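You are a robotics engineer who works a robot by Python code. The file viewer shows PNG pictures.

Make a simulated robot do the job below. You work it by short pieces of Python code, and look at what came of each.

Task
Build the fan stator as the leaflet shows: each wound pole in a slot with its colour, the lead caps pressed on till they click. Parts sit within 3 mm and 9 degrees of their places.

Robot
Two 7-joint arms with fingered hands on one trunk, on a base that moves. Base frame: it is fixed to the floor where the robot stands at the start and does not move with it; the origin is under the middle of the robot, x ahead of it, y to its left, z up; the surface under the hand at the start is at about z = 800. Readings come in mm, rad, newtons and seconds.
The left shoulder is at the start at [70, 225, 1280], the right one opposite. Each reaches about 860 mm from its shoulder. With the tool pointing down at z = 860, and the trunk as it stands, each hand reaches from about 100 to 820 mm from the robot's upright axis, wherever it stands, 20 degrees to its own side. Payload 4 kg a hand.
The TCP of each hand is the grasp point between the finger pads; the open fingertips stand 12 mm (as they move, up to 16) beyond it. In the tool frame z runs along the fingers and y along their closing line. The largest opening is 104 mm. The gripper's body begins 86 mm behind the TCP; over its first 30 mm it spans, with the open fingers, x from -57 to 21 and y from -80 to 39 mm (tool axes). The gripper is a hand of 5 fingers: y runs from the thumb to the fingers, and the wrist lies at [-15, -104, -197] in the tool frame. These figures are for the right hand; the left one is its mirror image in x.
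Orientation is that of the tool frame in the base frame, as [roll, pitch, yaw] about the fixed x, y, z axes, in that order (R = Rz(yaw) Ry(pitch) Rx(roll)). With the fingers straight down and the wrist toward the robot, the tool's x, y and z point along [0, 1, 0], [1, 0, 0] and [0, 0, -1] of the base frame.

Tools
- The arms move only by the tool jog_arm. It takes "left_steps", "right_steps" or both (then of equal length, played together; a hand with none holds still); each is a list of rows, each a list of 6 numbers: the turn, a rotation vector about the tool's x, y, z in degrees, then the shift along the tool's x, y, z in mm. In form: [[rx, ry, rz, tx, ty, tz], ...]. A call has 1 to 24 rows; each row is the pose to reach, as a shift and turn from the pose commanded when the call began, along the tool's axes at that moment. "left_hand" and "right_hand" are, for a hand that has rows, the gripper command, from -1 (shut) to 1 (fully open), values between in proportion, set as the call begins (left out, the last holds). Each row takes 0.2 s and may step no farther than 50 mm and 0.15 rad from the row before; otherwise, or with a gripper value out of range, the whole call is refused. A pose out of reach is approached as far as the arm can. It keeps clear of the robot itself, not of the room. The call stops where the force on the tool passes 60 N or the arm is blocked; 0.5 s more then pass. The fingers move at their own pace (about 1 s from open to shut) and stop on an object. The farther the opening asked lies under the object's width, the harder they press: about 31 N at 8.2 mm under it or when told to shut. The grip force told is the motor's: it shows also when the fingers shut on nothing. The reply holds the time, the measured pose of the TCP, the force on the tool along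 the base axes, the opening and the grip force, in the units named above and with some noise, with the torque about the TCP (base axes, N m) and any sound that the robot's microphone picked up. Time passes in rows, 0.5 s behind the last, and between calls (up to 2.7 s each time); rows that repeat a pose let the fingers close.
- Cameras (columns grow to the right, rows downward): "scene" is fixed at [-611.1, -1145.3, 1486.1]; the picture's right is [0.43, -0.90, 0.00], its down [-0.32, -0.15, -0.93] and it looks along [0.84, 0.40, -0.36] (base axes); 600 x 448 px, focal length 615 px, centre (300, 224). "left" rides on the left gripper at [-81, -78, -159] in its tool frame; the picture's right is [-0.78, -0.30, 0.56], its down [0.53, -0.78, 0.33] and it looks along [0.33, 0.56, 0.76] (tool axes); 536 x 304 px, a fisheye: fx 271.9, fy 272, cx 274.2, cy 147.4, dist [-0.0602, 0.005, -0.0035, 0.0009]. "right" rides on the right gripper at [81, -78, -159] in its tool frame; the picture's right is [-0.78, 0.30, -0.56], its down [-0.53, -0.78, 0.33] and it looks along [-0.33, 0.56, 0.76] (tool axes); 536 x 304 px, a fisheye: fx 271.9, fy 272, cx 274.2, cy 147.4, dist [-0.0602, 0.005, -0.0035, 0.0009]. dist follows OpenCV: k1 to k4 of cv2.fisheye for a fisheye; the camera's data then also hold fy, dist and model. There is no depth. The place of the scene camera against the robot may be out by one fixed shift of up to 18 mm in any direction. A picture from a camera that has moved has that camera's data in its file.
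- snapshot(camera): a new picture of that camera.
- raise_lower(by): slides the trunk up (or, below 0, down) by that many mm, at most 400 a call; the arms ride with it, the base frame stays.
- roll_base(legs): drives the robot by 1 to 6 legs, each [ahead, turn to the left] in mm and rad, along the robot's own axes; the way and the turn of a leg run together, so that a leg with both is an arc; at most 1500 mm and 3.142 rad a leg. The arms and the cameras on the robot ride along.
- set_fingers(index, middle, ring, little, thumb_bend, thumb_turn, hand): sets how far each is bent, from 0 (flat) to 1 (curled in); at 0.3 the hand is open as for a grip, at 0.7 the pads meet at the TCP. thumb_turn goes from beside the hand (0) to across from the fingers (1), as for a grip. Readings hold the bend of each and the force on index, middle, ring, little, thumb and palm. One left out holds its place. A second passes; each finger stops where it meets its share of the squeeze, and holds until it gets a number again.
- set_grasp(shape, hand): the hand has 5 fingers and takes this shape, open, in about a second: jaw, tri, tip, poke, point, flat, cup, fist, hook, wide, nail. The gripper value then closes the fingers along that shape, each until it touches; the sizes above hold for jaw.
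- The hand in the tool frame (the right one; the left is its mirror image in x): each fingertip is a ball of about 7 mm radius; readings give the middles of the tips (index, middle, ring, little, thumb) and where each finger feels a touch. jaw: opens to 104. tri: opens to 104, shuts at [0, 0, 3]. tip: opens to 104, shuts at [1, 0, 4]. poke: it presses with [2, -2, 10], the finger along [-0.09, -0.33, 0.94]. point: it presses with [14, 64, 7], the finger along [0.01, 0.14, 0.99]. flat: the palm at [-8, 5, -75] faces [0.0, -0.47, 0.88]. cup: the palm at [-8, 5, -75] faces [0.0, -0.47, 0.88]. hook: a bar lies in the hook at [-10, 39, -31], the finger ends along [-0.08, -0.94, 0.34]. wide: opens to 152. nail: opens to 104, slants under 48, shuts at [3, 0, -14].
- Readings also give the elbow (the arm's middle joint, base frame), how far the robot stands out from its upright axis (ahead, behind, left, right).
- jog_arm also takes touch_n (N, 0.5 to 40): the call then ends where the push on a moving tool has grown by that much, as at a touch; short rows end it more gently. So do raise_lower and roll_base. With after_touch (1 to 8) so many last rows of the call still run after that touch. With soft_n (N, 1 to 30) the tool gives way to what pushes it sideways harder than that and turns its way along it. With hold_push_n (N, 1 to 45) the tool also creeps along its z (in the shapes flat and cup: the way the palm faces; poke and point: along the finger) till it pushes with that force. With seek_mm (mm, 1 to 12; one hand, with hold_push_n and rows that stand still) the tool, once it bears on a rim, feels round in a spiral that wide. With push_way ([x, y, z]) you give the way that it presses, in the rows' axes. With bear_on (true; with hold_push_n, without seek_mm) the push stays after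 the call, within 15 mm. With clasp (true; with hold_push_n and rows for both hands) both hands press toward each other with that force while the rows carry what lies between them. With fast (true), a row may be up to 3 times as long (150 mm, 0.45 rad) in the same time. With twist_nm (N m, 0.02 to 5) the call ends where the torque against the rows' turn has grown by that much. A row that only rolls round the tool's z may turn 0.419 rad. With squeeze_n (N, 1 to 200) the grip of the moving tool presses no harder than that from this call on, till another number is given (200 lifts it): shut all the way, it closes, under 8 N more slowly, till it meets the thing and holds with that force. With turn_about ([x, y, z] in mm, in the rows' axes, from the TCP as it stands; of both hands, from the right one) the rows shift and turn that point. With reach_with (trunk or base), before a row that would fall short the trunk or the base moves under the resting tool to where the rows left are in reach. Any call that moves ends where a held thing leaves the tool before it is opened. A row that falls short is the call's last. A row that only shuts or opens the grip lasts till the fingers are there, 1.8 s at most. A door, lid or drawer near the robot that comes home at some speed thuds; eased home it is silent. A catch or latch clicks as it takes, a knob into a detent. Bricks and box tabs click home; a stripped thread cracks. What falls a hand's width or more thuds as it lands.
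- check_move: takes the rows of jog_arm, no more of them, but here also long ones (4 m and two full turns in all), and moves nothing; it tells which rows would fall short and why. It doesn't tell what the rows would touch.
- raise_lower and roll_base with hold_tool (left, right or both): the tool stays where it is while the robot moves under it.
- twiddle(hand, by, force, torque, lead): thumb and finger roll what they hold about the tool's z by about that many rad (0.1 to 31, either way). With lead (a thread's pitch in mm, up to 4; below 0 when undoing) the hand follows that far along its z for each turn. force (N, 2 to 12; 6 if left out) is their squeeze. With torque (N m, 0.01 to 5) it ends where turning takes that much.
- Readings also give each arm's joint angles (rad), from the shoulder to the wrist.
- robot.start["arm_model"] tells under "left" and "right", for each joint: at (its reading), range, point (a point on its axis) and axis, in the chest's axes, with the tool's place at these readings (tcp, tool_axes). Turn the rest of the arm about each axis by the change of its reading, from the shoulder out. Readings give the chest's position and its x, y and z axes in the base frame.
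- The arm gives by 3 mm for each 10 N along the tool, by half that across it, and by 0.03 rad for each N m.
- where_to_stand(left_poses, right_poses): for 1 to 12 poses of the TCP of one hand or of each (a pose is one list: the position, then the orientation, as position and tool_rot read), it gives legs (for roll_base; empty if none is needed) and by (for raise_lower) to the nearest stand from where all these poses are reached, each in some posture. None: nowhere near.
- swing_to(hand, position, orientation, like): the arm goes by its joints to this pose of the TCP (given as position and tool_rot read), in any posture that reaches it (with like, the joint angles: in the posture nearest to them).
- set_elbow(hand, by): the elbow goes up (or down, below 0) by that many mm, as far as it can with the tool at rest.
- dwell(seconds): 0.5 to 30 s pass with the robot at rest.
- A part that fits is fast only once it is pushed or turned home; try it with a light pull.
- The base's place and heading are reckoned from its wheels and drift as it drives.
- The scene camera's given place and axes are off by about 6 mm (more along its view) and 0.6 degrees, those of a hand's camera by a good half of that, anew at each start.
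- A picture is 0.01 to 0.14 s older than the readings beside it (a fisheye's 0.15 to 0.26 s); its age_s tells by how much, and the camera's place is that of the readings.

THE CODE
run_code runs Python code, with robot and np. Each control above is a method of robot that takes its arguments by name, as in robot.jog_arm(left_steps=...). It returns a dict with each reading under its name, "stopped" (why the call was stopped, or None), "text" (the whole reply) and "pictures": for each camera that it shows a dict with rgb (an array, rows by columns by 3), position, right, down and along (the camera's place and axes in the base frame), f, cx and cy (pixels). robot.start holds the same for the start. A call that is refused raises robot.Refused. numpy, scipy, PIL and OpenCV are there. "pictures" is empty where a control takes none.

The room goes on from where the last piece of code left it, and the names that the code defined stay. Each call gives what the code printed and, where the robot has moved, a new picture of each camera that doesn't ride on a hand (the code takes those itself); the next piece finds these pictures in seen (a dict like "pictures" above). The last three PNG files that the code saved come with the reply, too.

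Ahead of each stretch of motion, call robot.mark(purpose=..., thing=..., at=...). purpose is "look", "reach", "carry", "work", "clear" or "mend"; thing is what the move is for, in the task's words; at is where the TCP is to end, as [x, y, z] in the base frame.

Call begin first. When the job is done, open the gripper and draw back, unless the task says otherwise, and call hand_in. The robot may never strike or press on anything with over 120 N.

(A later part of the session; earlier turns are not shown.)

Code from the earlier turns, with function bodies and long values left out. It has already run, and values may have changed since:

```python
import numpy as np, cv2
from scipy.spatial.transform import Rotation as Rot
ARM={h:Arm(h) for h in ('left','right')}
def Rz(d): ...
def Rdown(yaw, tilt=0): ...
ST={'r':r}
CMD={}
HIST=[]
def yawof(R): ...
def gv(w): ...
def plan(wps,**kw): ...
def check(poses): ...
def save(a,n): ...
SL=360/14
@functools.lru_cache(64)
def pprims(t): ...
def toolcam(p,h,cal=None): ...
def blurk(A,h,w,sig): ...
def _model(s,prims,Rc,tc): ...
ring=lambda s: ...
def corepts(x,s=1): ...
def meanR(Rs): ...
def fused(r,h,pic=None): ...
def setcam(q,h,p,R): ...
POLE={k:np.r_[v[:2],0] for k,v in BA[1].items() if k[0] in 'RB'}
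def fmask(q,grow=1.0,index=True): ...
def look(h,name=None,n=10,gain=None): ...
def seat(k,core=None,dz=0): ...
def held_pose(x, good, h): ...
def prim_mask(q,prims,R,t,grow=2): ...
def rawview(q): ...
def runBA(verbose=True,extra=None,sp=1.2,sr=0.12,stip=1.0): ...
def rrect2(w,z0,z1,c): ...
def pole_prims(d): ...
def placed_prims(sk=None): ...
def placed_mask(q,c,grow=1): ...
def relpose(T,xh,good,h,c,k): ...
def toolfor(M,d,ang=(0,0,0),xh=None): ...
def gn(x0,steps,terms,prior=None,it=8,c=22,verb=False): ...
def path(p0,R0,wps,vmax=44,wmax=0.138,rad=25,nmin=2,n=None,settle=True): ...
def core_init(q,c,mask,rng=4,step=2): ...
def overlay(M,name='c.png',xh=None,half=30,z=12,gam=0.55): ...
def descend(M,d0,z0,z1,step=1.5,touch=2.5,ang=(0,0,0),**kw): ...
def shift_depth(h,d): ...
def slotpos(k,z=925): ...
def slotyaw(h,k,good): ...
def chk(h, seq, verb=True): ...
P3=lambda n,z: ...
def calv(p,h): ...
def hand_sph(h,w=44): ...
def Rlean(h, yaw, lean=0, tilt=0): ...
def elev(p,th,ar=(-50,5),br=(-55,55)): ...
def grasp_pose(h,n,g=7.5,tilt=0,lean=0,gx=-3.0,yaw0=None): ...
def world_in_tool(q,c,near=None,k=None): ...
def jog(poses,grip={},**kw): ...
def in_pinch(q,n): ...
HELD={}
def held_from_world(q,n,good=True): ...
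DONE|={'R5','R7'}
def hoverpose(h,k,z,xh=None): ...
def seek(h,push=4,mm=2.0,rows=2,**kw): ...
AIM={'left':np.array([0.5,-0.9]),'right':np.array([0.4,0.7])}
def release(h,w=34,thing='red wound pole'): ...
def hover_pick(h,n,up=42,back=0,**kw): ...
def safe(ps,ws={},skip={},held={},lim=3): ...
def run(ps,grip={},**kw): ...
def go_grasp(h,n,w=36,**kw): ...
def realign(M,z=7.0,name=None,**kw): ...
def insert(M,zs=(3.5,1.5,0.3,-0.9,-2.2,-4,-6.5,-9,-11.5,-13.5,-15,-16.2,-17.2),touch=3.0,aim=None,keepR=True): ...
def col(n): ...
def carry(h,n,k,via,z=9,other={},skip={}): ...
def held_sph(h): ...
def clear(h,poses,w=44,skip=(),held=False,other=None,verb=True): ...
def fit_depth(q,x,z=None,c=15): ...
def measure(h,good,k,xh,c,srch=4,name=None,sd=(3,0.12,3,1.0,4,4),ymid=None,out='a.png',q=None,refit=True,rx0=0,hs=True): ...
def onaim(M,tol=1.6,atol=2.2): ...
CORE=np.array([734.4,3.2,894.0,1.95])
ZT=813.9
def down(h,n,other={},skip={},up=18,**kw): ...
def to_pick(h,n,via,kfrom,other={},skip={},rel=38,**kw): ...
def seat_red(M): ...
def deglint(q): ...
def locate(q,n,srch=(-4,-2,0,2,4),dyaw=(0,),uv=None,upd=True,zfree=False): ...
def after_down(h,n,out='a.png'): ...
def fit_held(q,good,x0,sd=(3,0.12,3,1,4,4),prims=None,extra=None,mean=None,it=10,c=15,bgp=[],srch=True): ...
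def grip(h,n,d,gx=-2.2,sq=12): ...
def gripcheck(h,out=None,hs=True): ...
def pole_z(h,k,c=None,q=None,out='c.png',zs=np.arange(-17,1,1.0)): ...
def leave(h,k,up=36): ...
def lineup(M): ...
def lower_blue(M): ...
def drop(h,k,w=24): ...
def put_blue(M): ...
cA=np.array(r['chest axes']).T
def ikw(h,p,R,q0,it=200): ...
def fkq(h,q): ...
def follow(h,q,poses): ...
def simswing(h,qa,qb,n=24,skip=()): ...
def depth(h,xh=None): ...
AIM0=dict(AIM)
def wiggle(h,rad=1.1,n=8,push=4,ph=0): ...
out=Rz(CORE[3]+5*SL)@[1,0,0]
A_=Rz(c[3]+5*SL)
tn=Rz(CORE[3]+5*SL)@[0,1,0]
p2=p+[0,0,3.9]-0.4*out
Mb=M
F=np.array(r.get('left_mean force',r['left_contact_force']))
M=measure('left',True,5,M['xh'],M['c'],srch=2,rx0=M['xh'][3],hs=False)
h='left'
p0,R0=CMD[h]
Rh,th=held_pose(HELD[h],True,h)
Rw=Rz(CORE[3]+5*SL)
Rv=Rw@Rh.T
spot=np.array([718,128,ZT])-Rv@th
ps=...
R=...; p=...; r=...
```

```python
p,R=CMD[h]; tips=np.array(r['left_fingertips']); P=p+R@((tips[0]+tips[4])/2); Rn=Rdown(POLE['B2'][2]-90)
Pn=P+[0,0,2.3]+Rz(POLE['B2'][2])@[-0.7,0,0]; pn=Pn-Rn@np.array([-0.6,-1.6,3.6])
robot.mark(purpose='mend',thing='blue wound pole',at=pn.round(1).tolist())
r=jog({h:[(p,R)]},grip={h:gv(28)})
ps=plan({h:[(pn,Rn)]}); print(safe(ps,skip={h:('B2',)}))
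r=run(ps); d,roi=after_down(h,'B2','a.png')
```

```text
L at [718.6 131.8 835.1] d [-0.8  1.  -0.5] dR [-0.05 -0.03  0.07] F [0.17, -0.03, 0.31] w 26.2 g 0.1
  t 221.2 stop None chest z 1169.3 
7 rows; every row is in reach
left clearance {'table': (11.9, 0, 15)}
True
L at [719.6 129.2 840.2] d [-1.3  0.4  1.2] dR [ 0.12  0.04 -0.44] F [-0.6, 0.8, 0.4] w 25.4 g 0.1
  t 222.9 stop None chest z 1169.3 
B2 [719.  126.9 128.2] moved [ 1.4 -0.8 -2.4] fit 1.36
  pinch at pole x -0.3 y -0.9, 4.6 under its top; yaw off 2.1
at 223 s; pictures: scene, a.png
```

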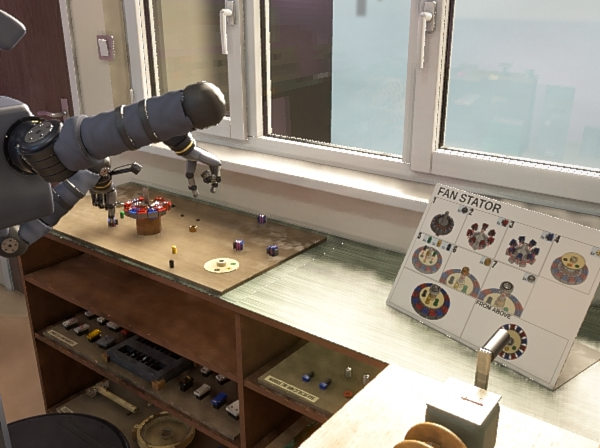

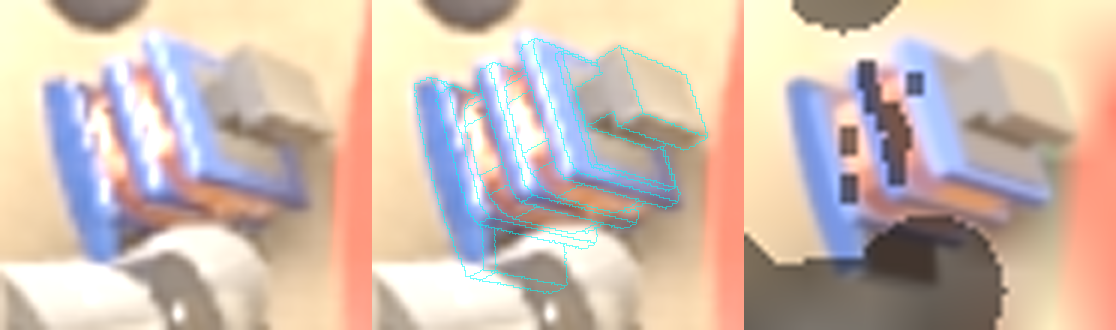

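```python
def grip(h,n,d,gx=-2.4,sq=12):
    p,R=CMD[h]; sh=Rz(POLE[n][2])@np.array([gx-d[0],-d[1] if abs(d[1])>2 else 0,0]); assert np.linalg.norm(sh)<6
    if np.linalg.norm(sh)<1.6: sh*=0
    robot.mark(purpose='reach',thing=col(n),at=(p+sh).round(1).tolist())
    r=jog({h:[(p+sh,R)]*(2 if sh.any() else 1)},grip={h:-1},squeeze_n=sq); HELD[h]=HELD[h].copy(); HELD[h][:3]-=R.T@sh; HELD[h][2]+=1.5
    if r[h+'_grip_force']<0.85*sq: r=jog({h:[CMD[h]]},grip={h:-1})
    print('  tips',r[h+'_fingertips'][0],r[h+'_fingertips'][4],'touch',r.get(h+'_touch')); DONE.add(n); return 8<r[h+'_width']<19
AIM['left']=AIM0['left']
ok=grip('left','B2',d); gripcheck('left','b.png'); print(ok,depth('left'))
```

```text
L at [719.7 129.  840.4] d [-2.1  1.7  1.3] dR [-0.03 -0.13 -0.05] F [0.2, 0.0, 0.3] w 11.6 g 12.3
  t 223.8 stop None chest z 1169.3 
  tips [-1.5, 12.4, 4.9] [-0.4, -16.2, 3.5] touch [[-1.2, 8.2, 4.0], None, None, None, [0.5, -11.0, 3.3]]
left held [-0.08 -1.9   7.23 -0.02 -1.79  2.31] tips [-1.5 12.4  4.9] [ -0.4 -16.2   3.5] depth 3.9 fit 1.64
True (np.float64(3.9396706129370145), np.float64(-0.9669858123800454))
at 224 s; pictures: scene, b.png
```

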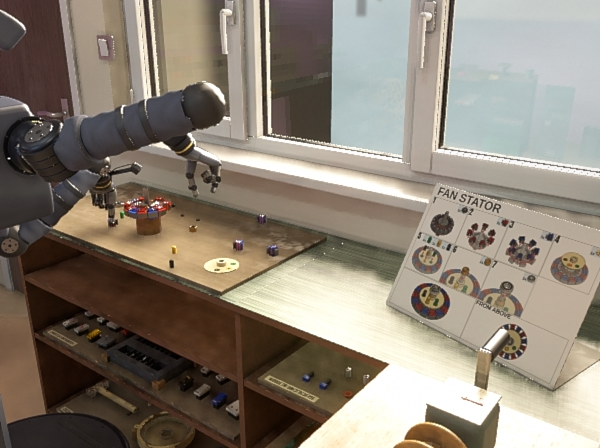

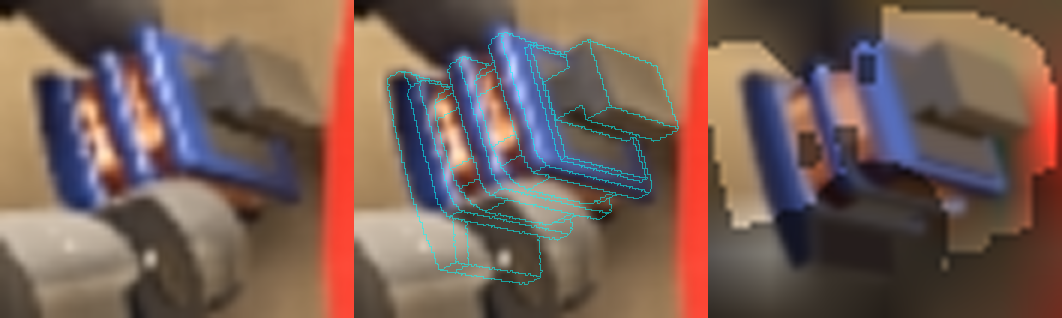

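```python
p,R=CMD[h]; pn=p+[0,0,1.7]+Rz(POLE['B2'][2])@[-1.0,0,0]
robot.mark(purpose='mend',thing='blue wound pole',at=pn.round(1).tolist())
r=jog({h:[(p,R),(p,R),(pn,R),(pn,R)]},grip={h:gv(23)}); r=jog({h:[CMD[h]]},grip={h:-1},squeeze_n=12)
HELD[h][2]+=1.7; HELD[h][0]+=1; gripcheck('left','b.png'); print(depth('left'),r.get('left_touch'))
```

```text
L at [719.7 129.  840.5] d [-2.2  1.9 -0.3] dR [-0.03 -0.04 -0.  ] F [0.2, 0.2, -0.2] w 20.9 g 0.0
  t 225.3 stop None chest z 1169.3 
L at [719.3 129.  839.7] d [-2.5  2.  -1. ] dR [ 0.02  0.06 -0.  ] F [0.1, 0.2, 0.4] w 11.1 g 11.7
  t 226.4 stop None chest z 1169.3 
left held [-0.19 -1.55  8.44 -0.96 -0.13  3.7 ] tips [-0.8 12.6  4.8] [  0.1 -15.7   3. ] depth 2.4 fit 1.66
(np.float64(2.405918009554533), np.float64(-0.1670005206015371)) [[-1.1, 7.7, 5.1], None, None, None, [-0.2, -11.0, 3.3]]
at 226 s; pictures: scene, b.png
```

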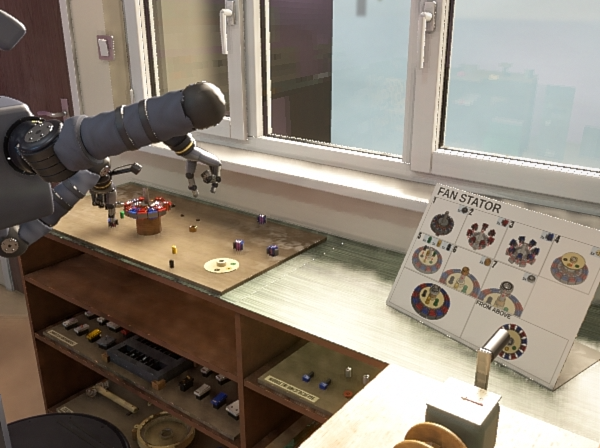

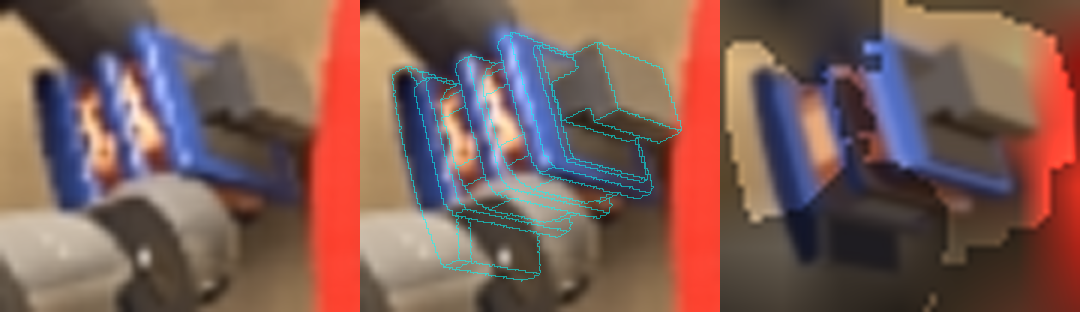

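```python
print(r['left_joint angles'],ARM['left'].rng.round(2).tolist(),r['left_elbow'],{k:v for k,v in r.items() if 'allow' in k})
for e in HIST[-6:]: print(e[-1]['time'],e[-1]['left_joint angles'],e[-1]['left_position'],e[-1]['left_tool_rot'])
hv=hoverpose('left',5,10); p0,R0=CMD['left']
ps=plan({'left':[(p0+[0,0,40],R0),(np.array([712,118,925.]),R0),(hv[0]+8*out+[0,0,18],hv[1]),hv]},rad=14); print(safe(ps,held={'left':True},skip={'left':(4,6)}))
```

```text
[0.166, -0.138, -0.508, 2.063, -0.764, -2.016, 0.977] [[-1.15, 2.97], [-0.4, 2.57], [-2.57, 2.57], [0.03, 2.51], [-2.86, 2.86], [-2.01, 2.01], [-3.0, 3.0]] [437.7, 230.1, 848.8] {"left joints allow a turn about the tool's z of": [5.236, 0.0]}
219.7 [-0.054, 0.328, -0.62, 2.328, -0.449, -1.518, 1.703] [719.2, 130.4, 835.0] [3.118, 0.625, 2.248]
221.2 [-0.058, 0.332, -0.62, 2.33, -0.449, -1.517, 1.705] [718.7, 131.4, 834.7] [3.118, 0.629, 2.25]
222.9 [0.168, -0.138, -0.508, 2.063, -0.764, -2.016, 0.974] [719.9, 129.2, 840.3] [3.141, -0.003, 2.273]
223.8 [0.168, -0.138, -0.508, 2.065, -0.764, -2.016, 0.977] [720.0, 129.1, 840.1] [3.139, -0.001, 2.274]
225.3 [0.168, -0.138, -0.508, 2.065, -0.764, -2.016, 0.977] [720.0, 129.1, 840.3] [3.139, -0.001, 2.274]
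226.4 [0.166, -0.138, -0.508, 2.063, -0.764, -2.016, 0.977] [720.0, 129.1, 840.1] [3.139, -0.001, 2.274]
7 rows; left hand would fall short: row 1, 2, 3, 4, 5, 6, 7 (row 1: the arm would meet the robot's body; short by 20.0 mm and 0.0 rad; another posture of the arm reaches the last pose; with reach_with the robot looks for a place from which the rows are in reach)
left clearance {'core': (4.4, 6, 27), 'lead': (12.9, 6, 25), 'other': (24.4, 4, 22)}
False
at 226 s; pictures: scene
```

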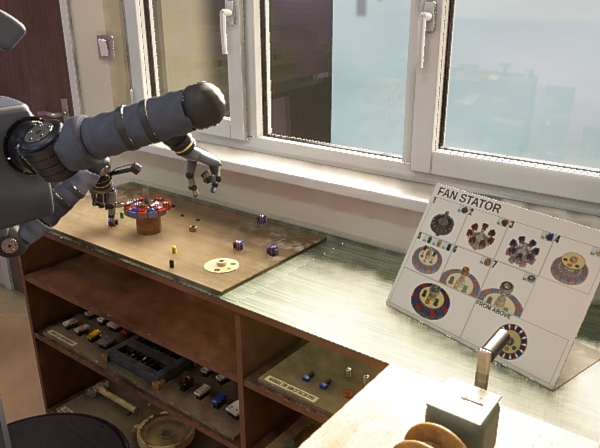

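```python
robot.mark(purpose='mend',thing='blue wound pole',at=CMD['left'][0].round(1).tolist())
r=robot.set_elbow(hand='left',by=170); ST['r']=r; print(r['stopped'],r['time'],r['left_position'],r['left_tool_rot'],r['left_joint angles'],r['left_elbow'],r['left_contact_force'],r['left_width'],r['chest position'])
CMD['left']=fused(r,'left')[:2]; gripcheck('left','b.png'); print(depth('left'),r.get('left_touch'))
```

```text
None 227.2 [720.0, 129.1, 840.0] [3.139, -0.001, 2.274] [0.166, -0.136, -0.508, 2.065, -0.764, -2.016, 0.977] [437.7, 230.1, 848.8] [0.6, 0.8, -0.1] 11.6 [266.0, 88.8, 1169.3]
left held [-0.46 -2.09  8.31 -1.68  0.31  4.86] tips [-2.2 11.5  3.4] [  0.1 -15.7   3. ] depth 1.8 fit 1.51
(np.float64(1.827995877910979), np.float64(-0.5522185599101296)) [[-0.3, 7.6, 3.2], None, None, None, [-0.1, -11.1, 3.2]]
at 227 s; pictures: scene, b.png
```

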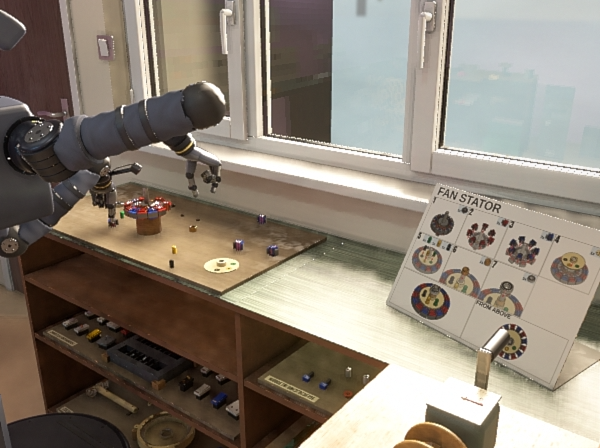

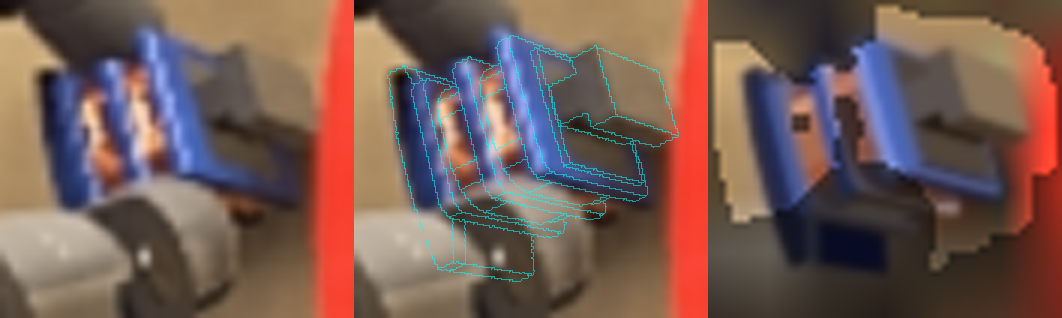

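```python
cpos=np.array(r['chest position']); ql=np.array(r['left_joint angles']); AL=ARM['left']
def nullscan(h,p,R,q,sg,n=60,dz=0):
    A=ARM[h]; out=[]; rng=A.rng.copy(); A.rng=rng+np.array([-3,3])
    try:
        pc=cA.T@(np.array(p)-cpos-[0,0,dz]); Rc=cA.T@R; q,e,_=A.ik(pc,Rc,q,100); prev=None
        for i in range(n):
            pp_,RR,Ps,As=A.fk(q,True); J=np.vstack([np.cross(As,pp_-Ps).T/300,As.T]); v=np.linalg.svd(J)[2][-1]
            if prev is None: v*=sg*np.sign(v[1])
            elif v@prev<0: v=-v
            prev=v; out.append(np.r_[q,cpos+[0,0,dz]+cA@Ps[3]]); q,e,_=A.ik(pc,Rc,q+0.08*v,30)
    finally: A.rng=rng
    return np.array(out)
p0,R0=CMD['left']
for nm,p,R,dz in (('now',p0,R0,0),('now,trunk+60',p0,R0,60),('k5',hv[0],hv[1],0),('k5,trunk+60',hv[0],hv[1],60),('lean15',p0+[0,0,40],Rlean('left',40,-15),0)):
    o=nullscan('left',p,R,ql,1,42,dz); print(nm); print(o[::6].round(2))
```

```text
now
[[   0.17   -0.14   -0.51    2.06   -0.76   -2.01    0.98  436.49  230.2   851.16]
 [   0.3     0.07   -0.66    2.06   -0.51   -2.17    1.21  489.06  285.23  858.76]
 [   0.45    0.22   -0.83    2.06   -0.23   -2.25    1.48  537.73  326.39  882.33]
 [   0.61    0.34   -1.01    2.06    0.06   -2.27    1.75  581.48  355.49  916.81]
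 [   0.8     0.43   -1.21    2.06    0.34   -2.23    2.01  620.89  374.1   960.74]
 [   1.02    0.48   -1.44    2.06    0.58   -2.13    2.25  655.5   381.75 1013.93]
 [   1.26    0.48   -1.7     2.06    0.8    -1.99    2.44  683.13  376.56 1075.47]]
now,trunk+60
[[   0.07   -0.1    -0.5     1.96   -0.73   -1.85    1.1   409.01  246.71  904.18]
 [   0.21    0.1    -0.68    1.96   -0.48   -2.      1.33  463.1   302.67  910.37]
 [   0.37    0.27   -0.88    1.96   -0.22   -2.08    1.58  516.62  343.29  933.6 ]
 [   0.56    0.38   -1.09    1.96    0.04   -2.1     1.84  566.31  369.38  968.68]
 [   0.77    0.45   -1.33    1.96    0.3    -2.07    2.09  611.17  382.16 1012.85]
 [   1.      0.48   -1.58    1.96    0.53   -1.98    2.31  650.24  381.68 1064.81]
 [   1.24    0.45   -1.85    1.96    0.74   -1.84    2.5   681.65  366.7  1123.53]]
k5
[[   0.4    -0.37   -0.64    1.94   -0.95   -2.29    0.96  481.73  144.58  895.48]
 [   0.54   -0.21   -0.75    1.94   -0.65   -2.45    1.18  534.7   184.8   901.66]
 [   0.66   -0.09   -0.87    1.94   -0.32   -2.53    1.45  576.47  214.71  919.37]
 [   0.78    0.01   -0.98    1.94    0.01   -2.56    1.74  610.53  237.73  943.64]
 [   0.91    0.08   -1.1     1.94    0.35   -2.53    2.02  640.86  256.83  975.16]
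 [   1.07    0.15   -1.24    1.94    0.67   -2.44    2.28  669.23  272.84 1017.96]
 [   1.27    0.2    -1.43    1.94    0.96   -2.29    2.49  693.24  283.28 1076.22]]
k5,trunk+60
[[   0.26   -0.33   -0.63    1.89   -0.91   -2.13    1.09  447.17  163.16  935.39]
 [   0.41   -0.16   -0.77    1.89   -0.62   -2.3     1.3   503.28  205.82  937.98]
 [   0.55   -0.03   -0.91    1.89   -0.3    -2.39    1.56  551.69  237.54  955.44]
 [   0.7     0.07   -1.05    1.89    0.02   -2.42    1.83  593.22  260.74  982.47]
 [   0.85    0.14   -1.2     1.89    0.34   -2.38    2.1   630.4   277.5  1018.73]
 [   1.04    0.19   -1.38    1.89    0.65   -2.29    2.34  663.96  287.55 1066.66]
 [   1.26    0.21   -1.59    1.89    0.92   -2.13    2.54  690.82  287.99 1127.84]]
lean15
[[   0.1    -0.13   -0.47    2.27   -0.69   -1.92    1.03  416.68  237.57  846.6 ]
 [   0.24    0.1    -0.62    2.27   -0.47   -2.07    1.29  472.62  300.94  853.09]
 [   0.4     0.29   -0.78    2.27   -0.23   -2.16    1.57  525.38  349.73  879.02]
 [   0.57    0.43   -0.96    2.27    0.03   -2.18    1.85  572.55  384.46  918.1 ]
 [   0.78    0.53   -1.17    2.27    0.27   -2.15    2.12  613.71  406.47  967.03]
 [   1.02    0.59   -1.41    2.27    0.48   -2.07    2.36  648.23  416.07 1023.9 ]
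 [   1.28    0.6    -1.68    2.27    0.66   -1.94    2.57  674.9   412.64 1087.22]]
at 227 s; pictures: none, as the robot has not moved
```

```python
for nm,p,R,dz in (('k5',hv[0],hv[1],0),('k5+100',hv[0],hv[1],100),('k5 lean15',hv[0],Rlean('left',40,-15),0),('k5 lean25',hv[0],Rlean('left',40,-25),0),('k5 lean35',hv[0],Rlean('left',40,-35),0),('here lean30',p0,Rlean('left',40,-30),0),('here tilt25',p0+[0,0,60],Rdown(40,25),0)):
    o=nullscan('left',p,R,ql,1,75,dz); print(nm); print(o[::8][:,[0,1,3,5,6,7,8,9]].round(2))
for lean,tilt in ((-10,0),(-20,0),(-30,0),(0,10),(0,20)):
    ps=plan({'left':[(p0+[0,0,0],Rlean('left',40,lean,tilt))]}); print(lean,tilt,check(ps).split('\n')[0][:200])
```

```text
k5
[[   0.4    -0.37    1.94   -2.29    0.96  481.73  144.58  895.48]
 [   0.58   -0.16    1.94   -2.49    1.27  549.76  195.78  906.67]
 [   0.74   -0.02    1.94   -2.56    1.64  599.76  230.6   934.87]
 [   0.91    0.08    1.94   -2.53    2.02  640.86  256.83  975.16]
 [   1.13    0.17    1.94   -2.4     2.36  678.    277.17 1035.58]
 [   1.43    0.21    1.94   -2.15    2.59  703.43  284.62 1123.06]
 [   1.76    0.15    1.94   -1.81    2.71  700.91  268.33 1225.28]
 [   2.08   -0.      1.94   -1.44    2.73  662.07  225.02 1319.31]
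 [   2.35   -0.24    1.94   -1.07    2.66  591.58  161.72 1380.8 ]
 [   2.56   -0.51    1.94   -0.76    2.45  512.17   98.01 1395.89]]
k5+100
[[   0.19   -0.31    1.84   -2.03    1.17  428.29  174.51  966.63]
 [   0.39   -0.08    1.84   -2.24    1.46  503.3   230.48  971.4 ]
 [   0.6     0.07    1.85   -2.31    1.8   568.26  266.79 1001.85]
 [   0.82    0.17    1.85   -2.28    2.15  624.05  287.52 1050.63]
 [   1.09    0.21    1.85   -2.14    2.45  670.96  292.09 1119.49]
 [   1.4     0.17    1.85   -1.89    2.68  700.26  274.21 1207.36]
 [   1.7     0.03    1.85   -1.56    2.81  698.35  229.27 1301.38]
 [   1.97   -0.21    1.85   -1.19    2.86  657.45  161.72 1378.92]
 [   2.18   -0.5     1.85   -0.82    2.8   585.79   88.32 1417.47]
 [   2.32   -0.76    1.85   -0.55    2.56  513.54   33.53 1414.76]]
k5 lean15
[[   0.24   -0.31    2.15   -2.08    1.07  443.24  170.28  871.34]
 [   0.46   -0.07    2.15   -2.3     1.39  525.47  229.98  881.98]
 [   0.67    0.09    2.15   -2.39    1.76  589.99  270.95  918.41]
 [   0.9     0.21    2.15   -2.37    2.15  641.41  298.51  971.82]
 [   1.17    0.28    2.15   -2.24    2.49  682.53  313.97 1045.91]
 [   1.49    0.29    2.15   -2.      2.76  705.48  311.15 1142.01]
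 [   1.84    0.19    2.15   -1.68    2.95  697.09  282.64 1248.13]
 [   2.16   -0.01    2.15   -1.29    3.06  649.19  226.84 1342.4 ]
 [   2.44   -0.29    2.15   -0.88    3.12  565.69  152.21 1398.54]
 [   2.69   -0.61    2.15   -0.47    3.07  468.53   78.72 1400.07]]
k5 lean25
[[   0.13   -0.27    2.25   -1.92    1.18  414.02  188.83  859.15]
 [   0.38   -0.01    2.25   -2.16    1.5   504.89  254.    867.79]
 [   0.62    0.17    2.25   -2.27    1.88  579.7   297.91  908.71]
 [   0.88    0.29    2.25   -2.27    2.26  638.23  323.98  969.43]
 [   1.18    0.35    2.25   -2.15    2.62  682.11  333.65 1049.21]
 [   1.51    0.32    2.25   -1.94    2.91  705.18  322.54 1147.33]
 [   1.86    0.2     2.25   -1.64    3.15  695.76  284.85 1253.7 ]
 [   2.18   -0.03    2.25   -1.27    3.34  644.81  220.19 1346.39]
 [   2.46   -0.34    2.25   -0.86    3.51  556.45  139.61 1397.69]
 [   2.72   -0.68    2.25   -0.45    3.72  452.32   63.91 1391.34]]
k5 lean35
[[   0.02   -0.21    2.33   -1.74    1.3   382.31  213.01  849.58]
 [   0.29    0.06    2.33   -1.99    1.63  481.06  282.95  856.07]
 [   0.56    0.25    2.33   -2.13    2.    566.78  327.84  900.89]
 [   0.86    0.36    2.33   -2.15    2.38  633.02  349.49  967.77]
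 [   1.18    0.4     2.33   -2.08    2.74  680.28  350.59 1050.96]
 [   1.53    0.34    2.33   -1.91    3.07  704.71  328.99 1148.75]
 [   1.86    0.18    2.33   -1.65    3.36  695.68  280.1  1253.18]
 [   2.17   -0.08    2.33   -1.32    3.62  643.09  205.51 1341.96]
 [   2.44   -0.4     2.33   -0.95    3.89  552.45  120.73 1386.77]
 [   2.69   -0.73    2.33   -0.61    4.22  452.     50.86 1376.9 ]]
here lean30
[[  -0.15   -0.02    2.31   -1.5     1.29  343.43  288.47  840.45]
 [   0.06    0.32    2.31   -1.7     1.66  425.99  380.24  853.28]
 [   0.33    0.56    2.31   -1.8     2.02  509.8   435.31  900.41]
 [   0.67    0.69    2.31   -1.83    2.35  580.2   455.69  963.16]
 [   1.04    0.7     2.31   -1.8     2.65  636.02  449.41 1033.01]
 [   1.4     0.61    2.31   -1.72    2.96  678.72  417.1  1111.06]
 [   1.7     0.39    2.31   -1.56    3.29  701.31  351.49 1195.79]
 [   1.93    0.07    2.31   -1.33    3.64  688.27  252.47 1269.44]
 [   2.08   -0.31    2.31   -1.07    4.    633.92  141.37 1306.36]
 [   2.17   -0.68    2.31   -0.83    4.41  554.15   49.16 1297.14]]
here tilt25
[[   0.23   -0.05    2.07   -2.04    1.    456.77  249.47  852.18]
 [   0.49    0.15    2.07   -2.33    1.24  542.98  296.56  883.82]
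 [   0.73    0.25    2.07   -2.49    1.57  605.04  317.98  931.57]
 [   0.94    0.29    2.07   -2.53    1.95  647.94  323.67  982.81]
 [   1.17    0.3     2.07   -2.49    2.32  680.31  318.13 1041.16]
 [   1.42    0.24    2.07   -2.33    2.65  702.48  297.22 1115.37]
 [   1.71    0.1     2.07   -2.05    2.88  701.89  251.92 1205.16]
 [   1.99   -0.14    2.07   -1.68    3.    662.39  181.52 1288.36]
 [   2.23   -0.45    2.07   -1.27    3.04  583.9   100.57 1335.76]
 [   2.45   -0.79    2.07   -0.87    2.97  485.9    30.83 1332.25]]
-10 0 every row is in reach
-20 0 every row is in reach
-30 0 every row is in reach
0 10 every row is in reach
0 20 every row is in reach
at 227 s; pictures: scene
```

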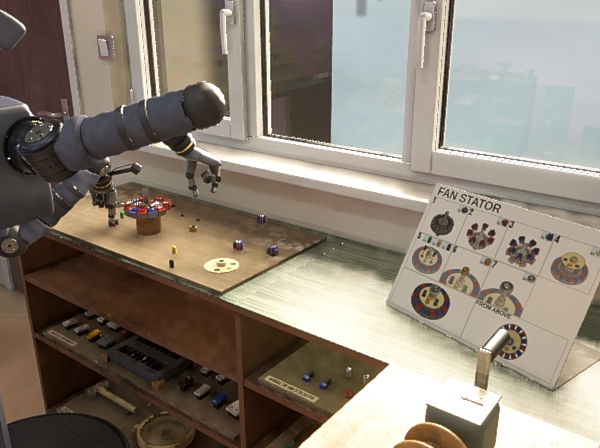

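```python
p0,R0=CMD['left']; y0=yawof(R0)
ps=plan({'left':[(p0+[0,4,12],Rlean('left',y0-2,-9)),(p0+[0,16,34],Rlean('left',y0-8,-24))]},rad=8)
if safe(ps,held={'left':True}):
    o=nullscan('left',*ps['left'][-1],ql,1,60); print('worst j6',o[:,5].min())
    robot.mark(purpose='mend',thing='blue wound pole',at=ps['left'][-1][0].round(1).tolist())
    r=run(ps); print(r['left_elbow'],r['left_joint angles'])
    r=robot.set_elbow(hand='left',by=float(1190-r['left_elbow'][2])); ST['r']=r; print(r['stopped'],r['time'],r['left_position'],r['left_joint angles'],r['left_elbow'],r['left_width'],r['chest position'])
    CMD['left']=fused(r,'left')[:2]
```

```text
6 rows; every row is in reach
left clearance {}
worst j6 -1.8717353381223238
L at [721.  143.4 874.6] d [ 1.5 -2.   1.1] dR [-0.18  0.08  0.12] F [0.6, 0.4, -0.8] w 11.2 g 12.2
  t 228.8 stop None chest z 1170.4 
[411.8, 319.6, 843.7] [0.024, 0.115, -0.428, 2.396, -0.356, -1.758, 1.18]
None 231.7 [719.9, 144.3, 874.9] [1.534, 0.721, -2.044, 2.402, 0.501, -1.623, 2.735] [673.6, 449.6, 1148.9] 11.2 [265.5, 87.9, 1167.7]
at 232 s; pictures: scene
```

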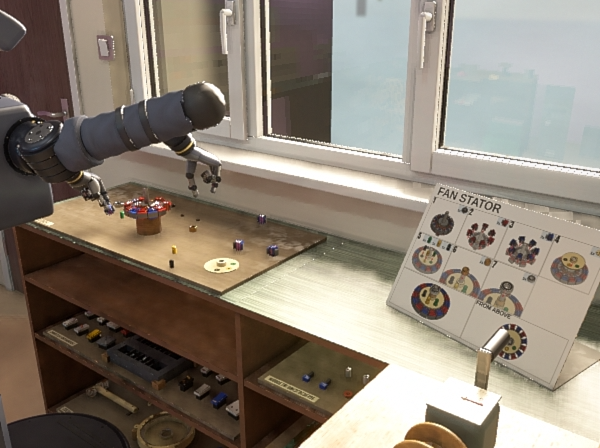

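```python
cpos=np.array(r['chest position']); qa=np.array(r['right_joint angles'])
E=hover_pick('right','B6',up=58,gx=-2.2,g=3.3); print(E[0],yawof(E[1]))
qb,e,_=ikw('right',E[0],E[1],[qa[0],qa[1],qa[2],qa[3],1.6,-0.6,0.0]); print(qa,qb.round(2),e); simswing('right',qa,qb)
robot.mark(purpose='reach',thing='blue wound pole',at=E[0].round(1).tolist())
try:
    r=robot.swing_to(hand='right',position=E[0].tolist(),orientation=Rot.from_matrix(E[1]).as_euler('xyz').tolist(),like=qb.tolist()); ST['r']=r
    print(r['stopped'],r['time'],r['right_position'],r['right_joint angles'],r['right_elbow'],r['right_contact_force'],r['chest position'],r['left_position'],r['left_width'])
    CMD['right']=fused(r,'right')[:2]
    q=look('right','RpB6'); roi=locate(q,'B6',srch=(-6,-3,0,3,6),dyaw=(-8,0,8)); save(roi.view(6),'a.png'); save(np.clip(cv2.resize(q['rgb'],None,fx=2,fy=2),0,255).astype(np.uint8),'c.png')
except robot.Refused as ex: print('refused',ex)
```

```text
[ 724.62369614 -311.82491308  898.14190304] 29.000000000000004
[ 2.119  0.963 -2.178  2.255 -2.098  1.248 -1.504] [ 1.98  1.19 -2.31  1.83  1.77 -0.55 -0.21] 0.008216680436300878
  dev 171 minz 898 maxz 1080 maxtilt 99 {'B6': 48.9, 'disc': 71.7, 'table': 73.8, 'k9': 81.8}
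None 237.0 [725.5, -312.2, 897.2] [1.885, 1.215, -2.189, 1.826, 1.724, -0.595, -0.199] [366.9, -467.2, 1198.9] [0.0, 0.5, -0.2] [266.4, 86.5, 1168.5] [720.2, 143.8, 874.6] 11.4
B6 [ 724.8 -314.5  -61. ] moved [ 0.8 -0.5  0. ] fit 0.61
at 237 s; pictures: scene, a.png, c.png
```

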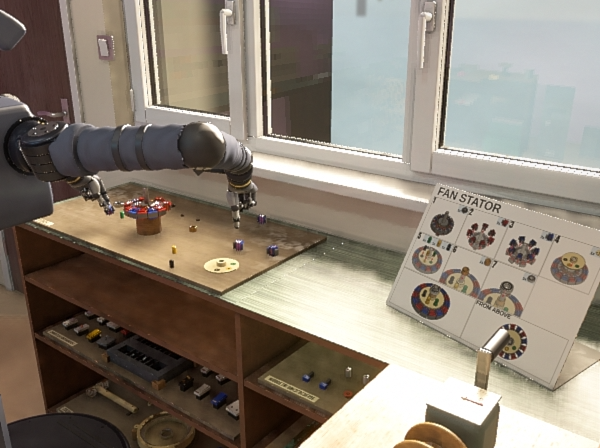

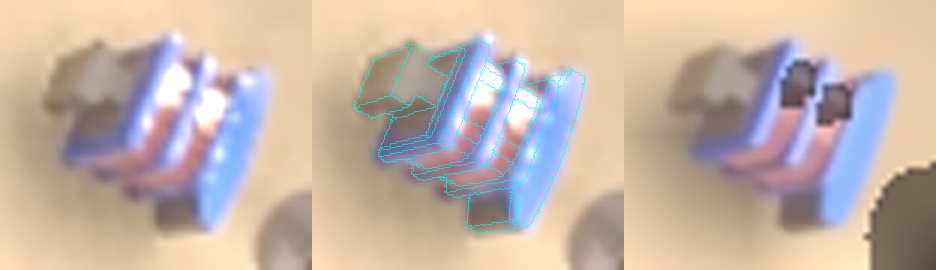

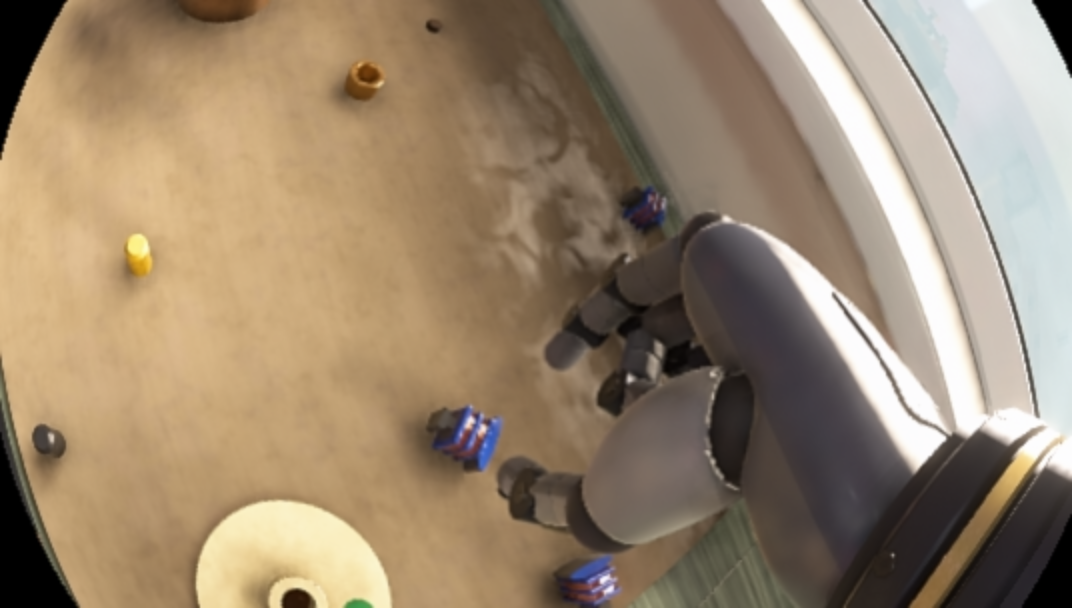

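```python
g=grasp_pose('right','B6',g=3.3,gx=-2.4); p0,R0=CMD['left']
HELD['left']=np.array([-0.2,-1.8,8.0,0,-0.5,3.5])
M=carry('left','B2',5,[(np.array([712,125,925.]),Rlean('left',36,-10))],z=10,other={'right':[(g[0]+[0,0,18],g[1]),g]},skip={'right':('B6',),'left':(4,6)})
if M:
    print(ST['r']['left_joint angles'],ST['r']['left_elbow']); M=lineup(M); print(depth('left',M['xh'])); d,roi=after_down('right','B6','b.png')
```

```text
7 rows; every row is in reach
left clearance {'core': (4.4, 6, 27), 'lead': (12.9, 6, 25)}
right clearance {}
L at [702.3  45.1 925.4] d [ 2.4 -1.3 -0.9] dR [ 0.19  0.15 -0.13] F [0.0, 0.0, -0.6] w 11.4 g 12.3
R at [ 725.3 -311.2  840. ] d [ 0.   1.  -0.1] dR [ 0.06  0.17 -0.17] F [0.1, 0.7, -0.2] w 38.3 g 0.0
  t 238.9 stop None chest z 1171.1 
core [733.62   1.5  894.45   1.97] held [-0.55 -1.36  9.09  0.12  1.2   1.92] tips [-0.7 13.3  3.7] [  0.4 -15.9   2.2] fit 2.94 1.65 
   tail rad,tan,z [ 0.4  -2.83  7.65] angles [ 0.1 -1.9  1.5] grip depth 0.8
[1.766, 0.136, -1.906, 1.925, 1.391, -1.81, 2.704] [702.1, 264.1, 1227.3]
L at [700.1  45.3 923.7] d [ 1.6 -0.4 -0.1] dR [-0.02 -0.12 -0.17] F [-0.5, 0.5, 0.1] w 11.4 g 11.8
  t 239.7 stop None chest z 1171.1 
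core [734.4    2.53 894.34   1.87] held [-0.58 -1.36  9.04  0.05  1.79  1.51] tips [-0.7 13.3  3.7] [  0.4 -15.9   2.2] fit 2.66 1.59 
   tail rad,tan,z [0.24 0.22 5.91] angles [-0.1 -0.5  0.4] grip depth 0.9
(np.float64(0.869714682908306), np.float64(0.6218163043601457))
B6 [ 726.8 -315.1  -59.8] moved [ 2.  -0.5  1.2] fit 0.87
  pinch at pole x -4.2 y -1.2, 3.3 under its top; yaw off -1.3
at 240 s; pictures: scene, a.png, c.png, b.png
```

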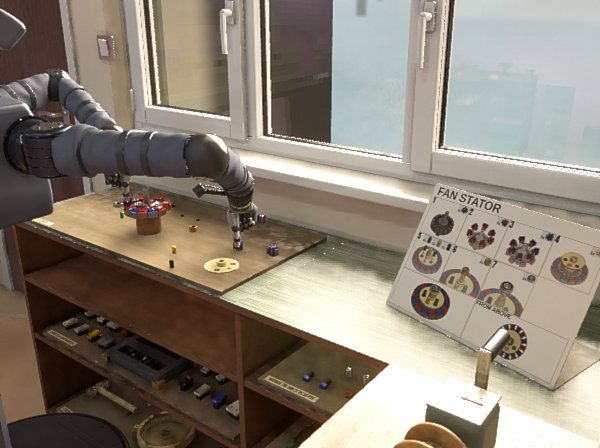

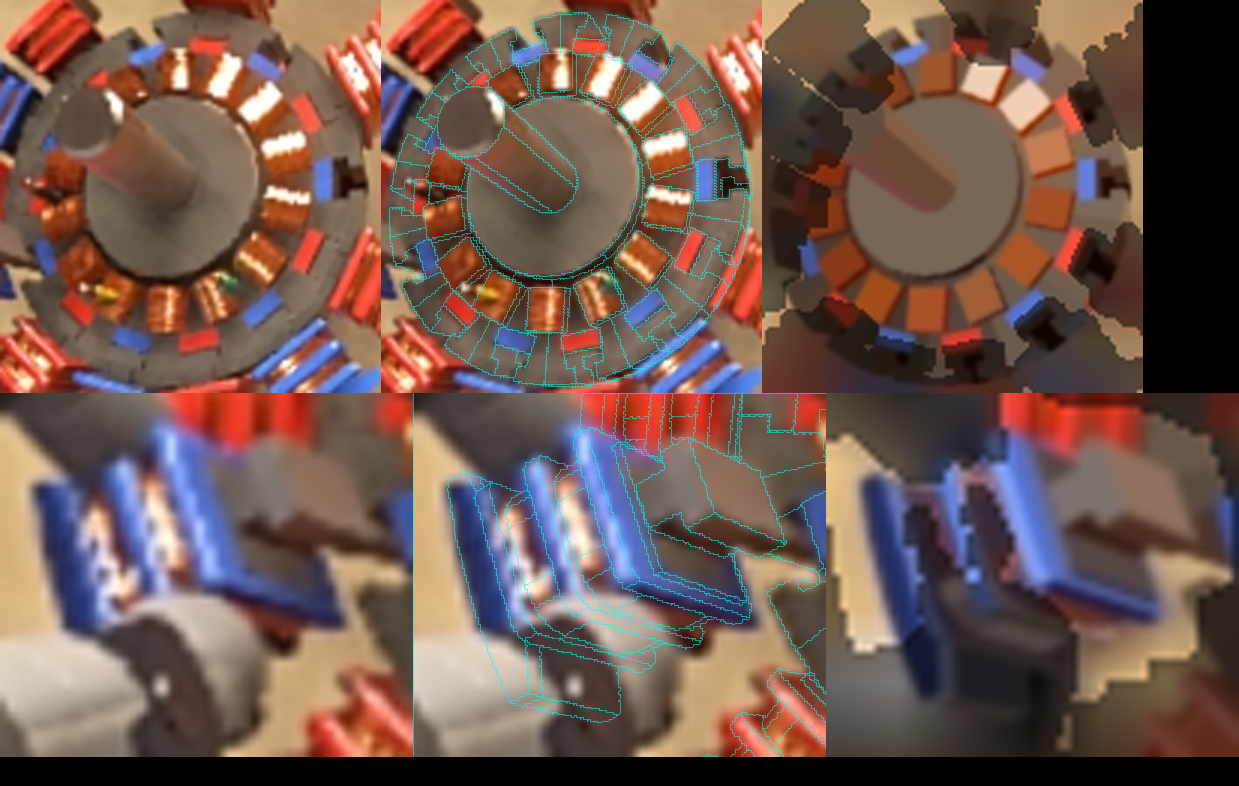

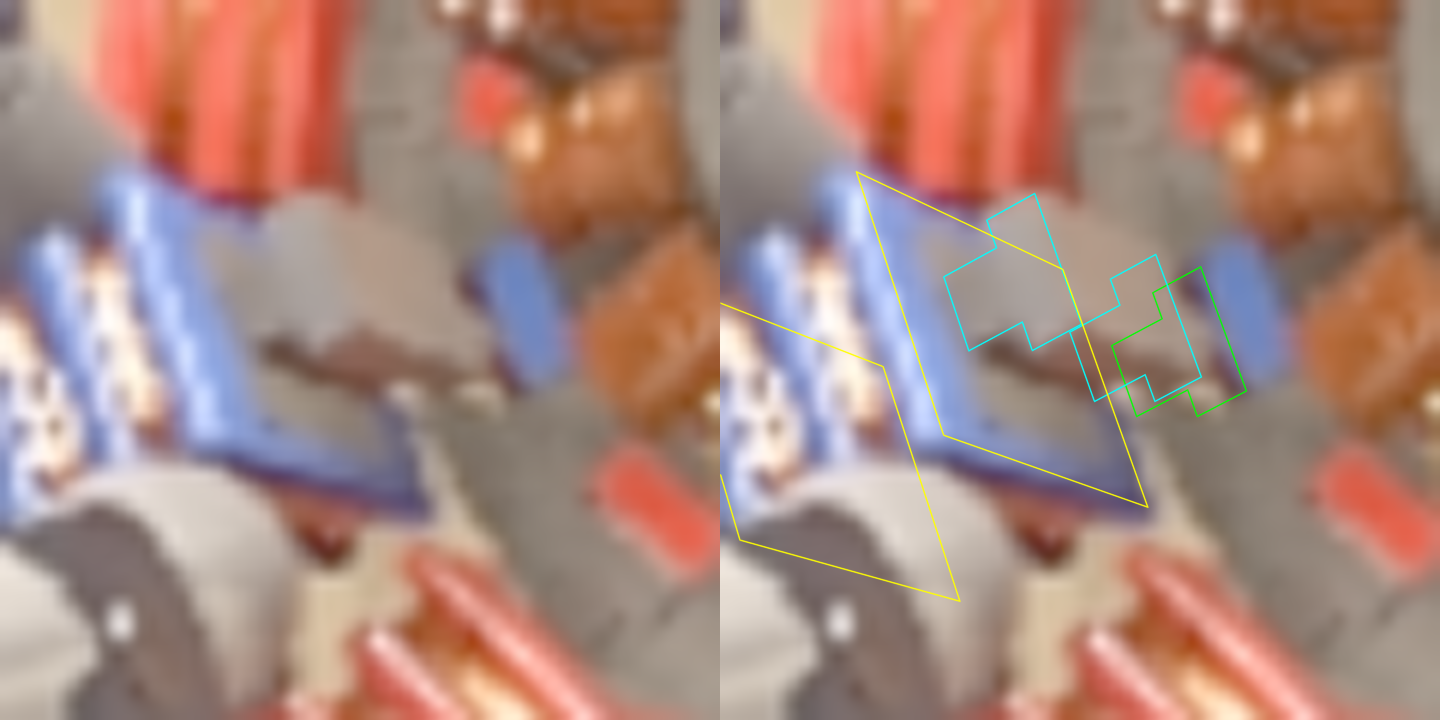

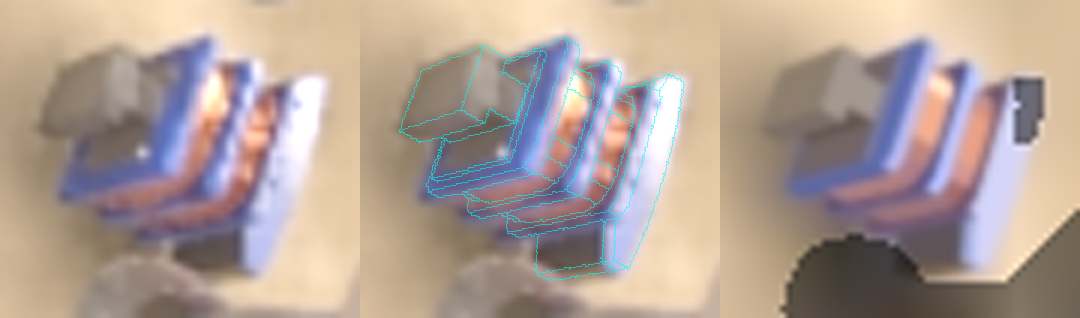

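```python
AIM['left']=np.array([0.95,-0.95])
M=lower_blue(M)
```

```text
L at [700.2  47.1 911. ] d [1.  0.1 1.7] dR [ 0.04 -0.1   0.04] F [-0.4, -0.8, 1.3] w 11.9 g 11.4
  t 242.3 stop stopped in row 10 (left hand): the force on the tool changed by as much as was asked; the commanded pose now l chest z 1171.1 
  tail z about -6.8 torque [-0.04, -0.02, 0.01] tips [-0.7, 13.3, 3.7] [0.4, -15.9, 2.2]
core [735.78   1.29 894.2    1.95] held [-0.55 -1.35  8.95  0.09 -0.66  2.88] tips [-0.7 13.3  3.7] [  0.4 -15.9   2.2] fit 2.7 1.39 
   tail rad,tan,z [ 1.78 -1.32 -6.1 ] angles [-0.3  1.9 -1. ] grip depth 0.9
  fingers [13.4, 0.1, 0.1, 0.0, 13.7, 0.1] [[0.5, 8.5, 5.6], None, None, None, [-0.7, -11.1, 4.3]]
at 242 s; pictures: scene, a.png, c.png
```

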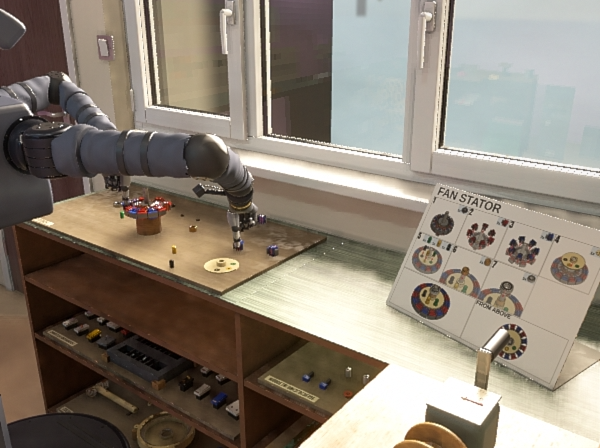

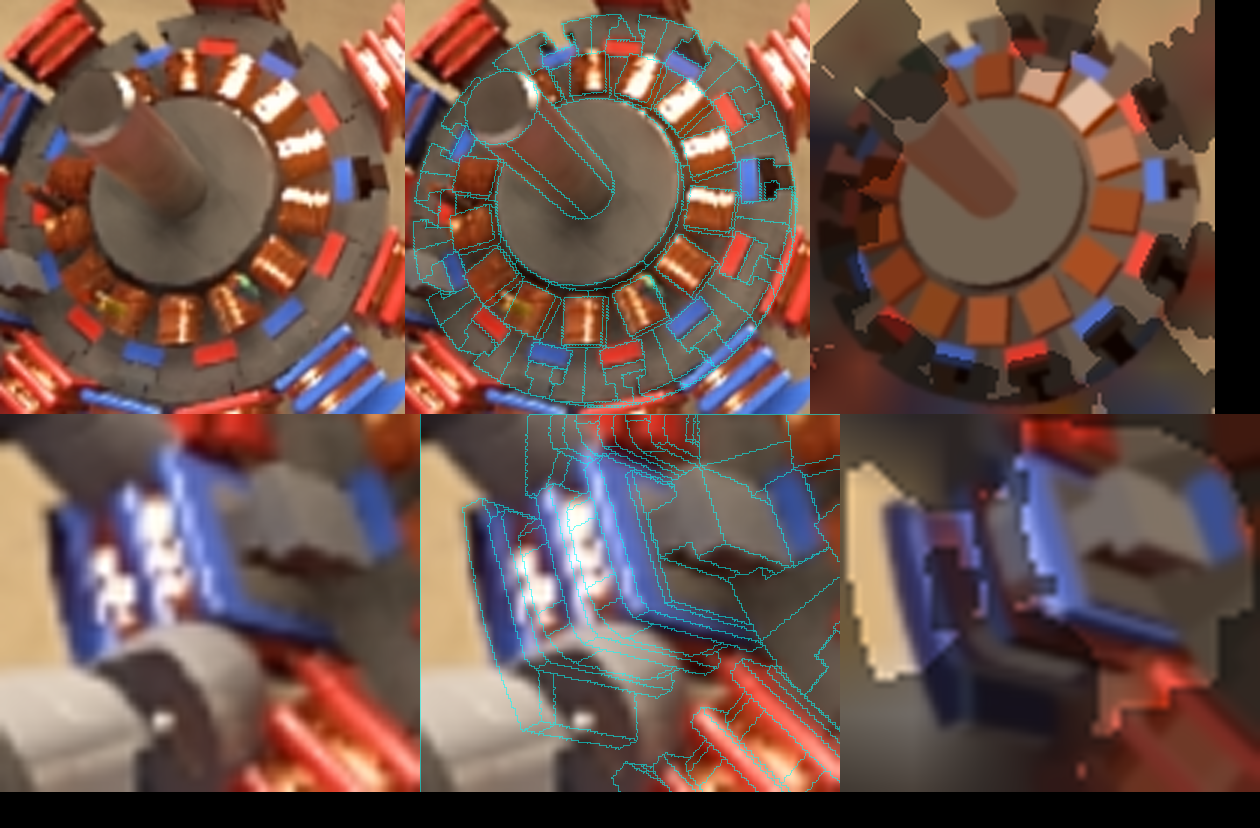

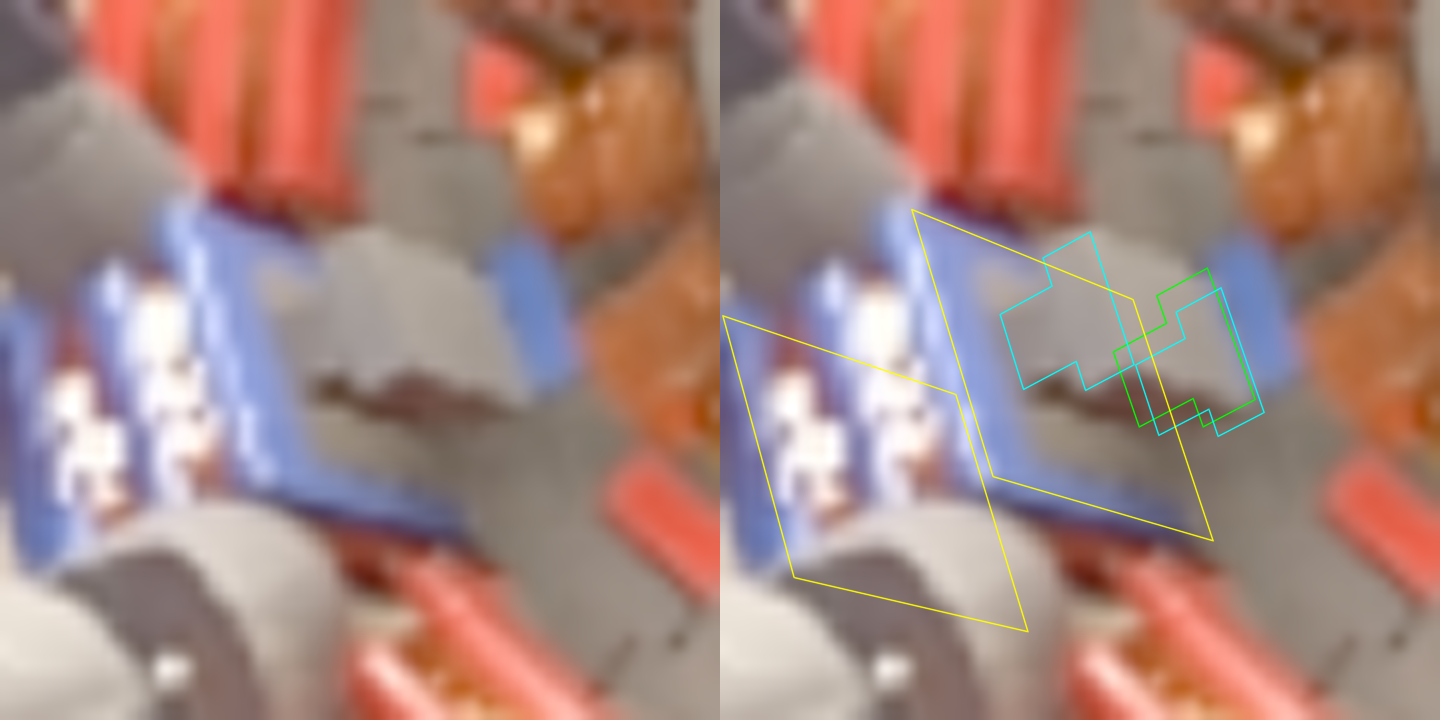

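```python
q=drop('left',5)
ok=grip('right','B6',d); gripcheck('right','c.png'); print(ok,depth('right'))
```

```text
L at [700.   46.9 911.6] d [-0.1 -0.3  0.8] dR [-0.   -0.06 -0.01] F [-0.54, -0.49, 1.42] w 23.9 g 0.0
  t 243.6 stop None chest z 1171.1 
R at [ 727.9 -311.3  841.9] d [1.6 2.  1.7] dR [ 0.05  0.05 -0.1 ] F [-0.1, 0.4, 0.3] w 24.1 g 0.0
  t 244.5 stop None chest z 1171.1 
R at [ 728.3 -311.2  841.1] d [2.1 2.2 0.9] dR [ 0.08  0.03 -0.1 ] F [-0.42, 0.13, 0.34] w 17.3 g 12.0
  t 245.2 stop None chest z 1171.1 
  tips [1.4, 12.7, 3.5] [0.5, -15.7, 2.0] touch [[1.5, 8.6, 4.5], None, None, None, [-0.1, -9.8, 3.3]]
right held [-0.93 -2.12  6.32  1.22  0.25 -0.69] tips [ 1.4 12.7  3.5] [  0.5 -15.7   2. ] depth 3.4 fit 0.86
True (np.float64(3.364683573374233), np.float64(-1.8844891625726627))
at 245 s; pictures: scene, b.png, c.png
```

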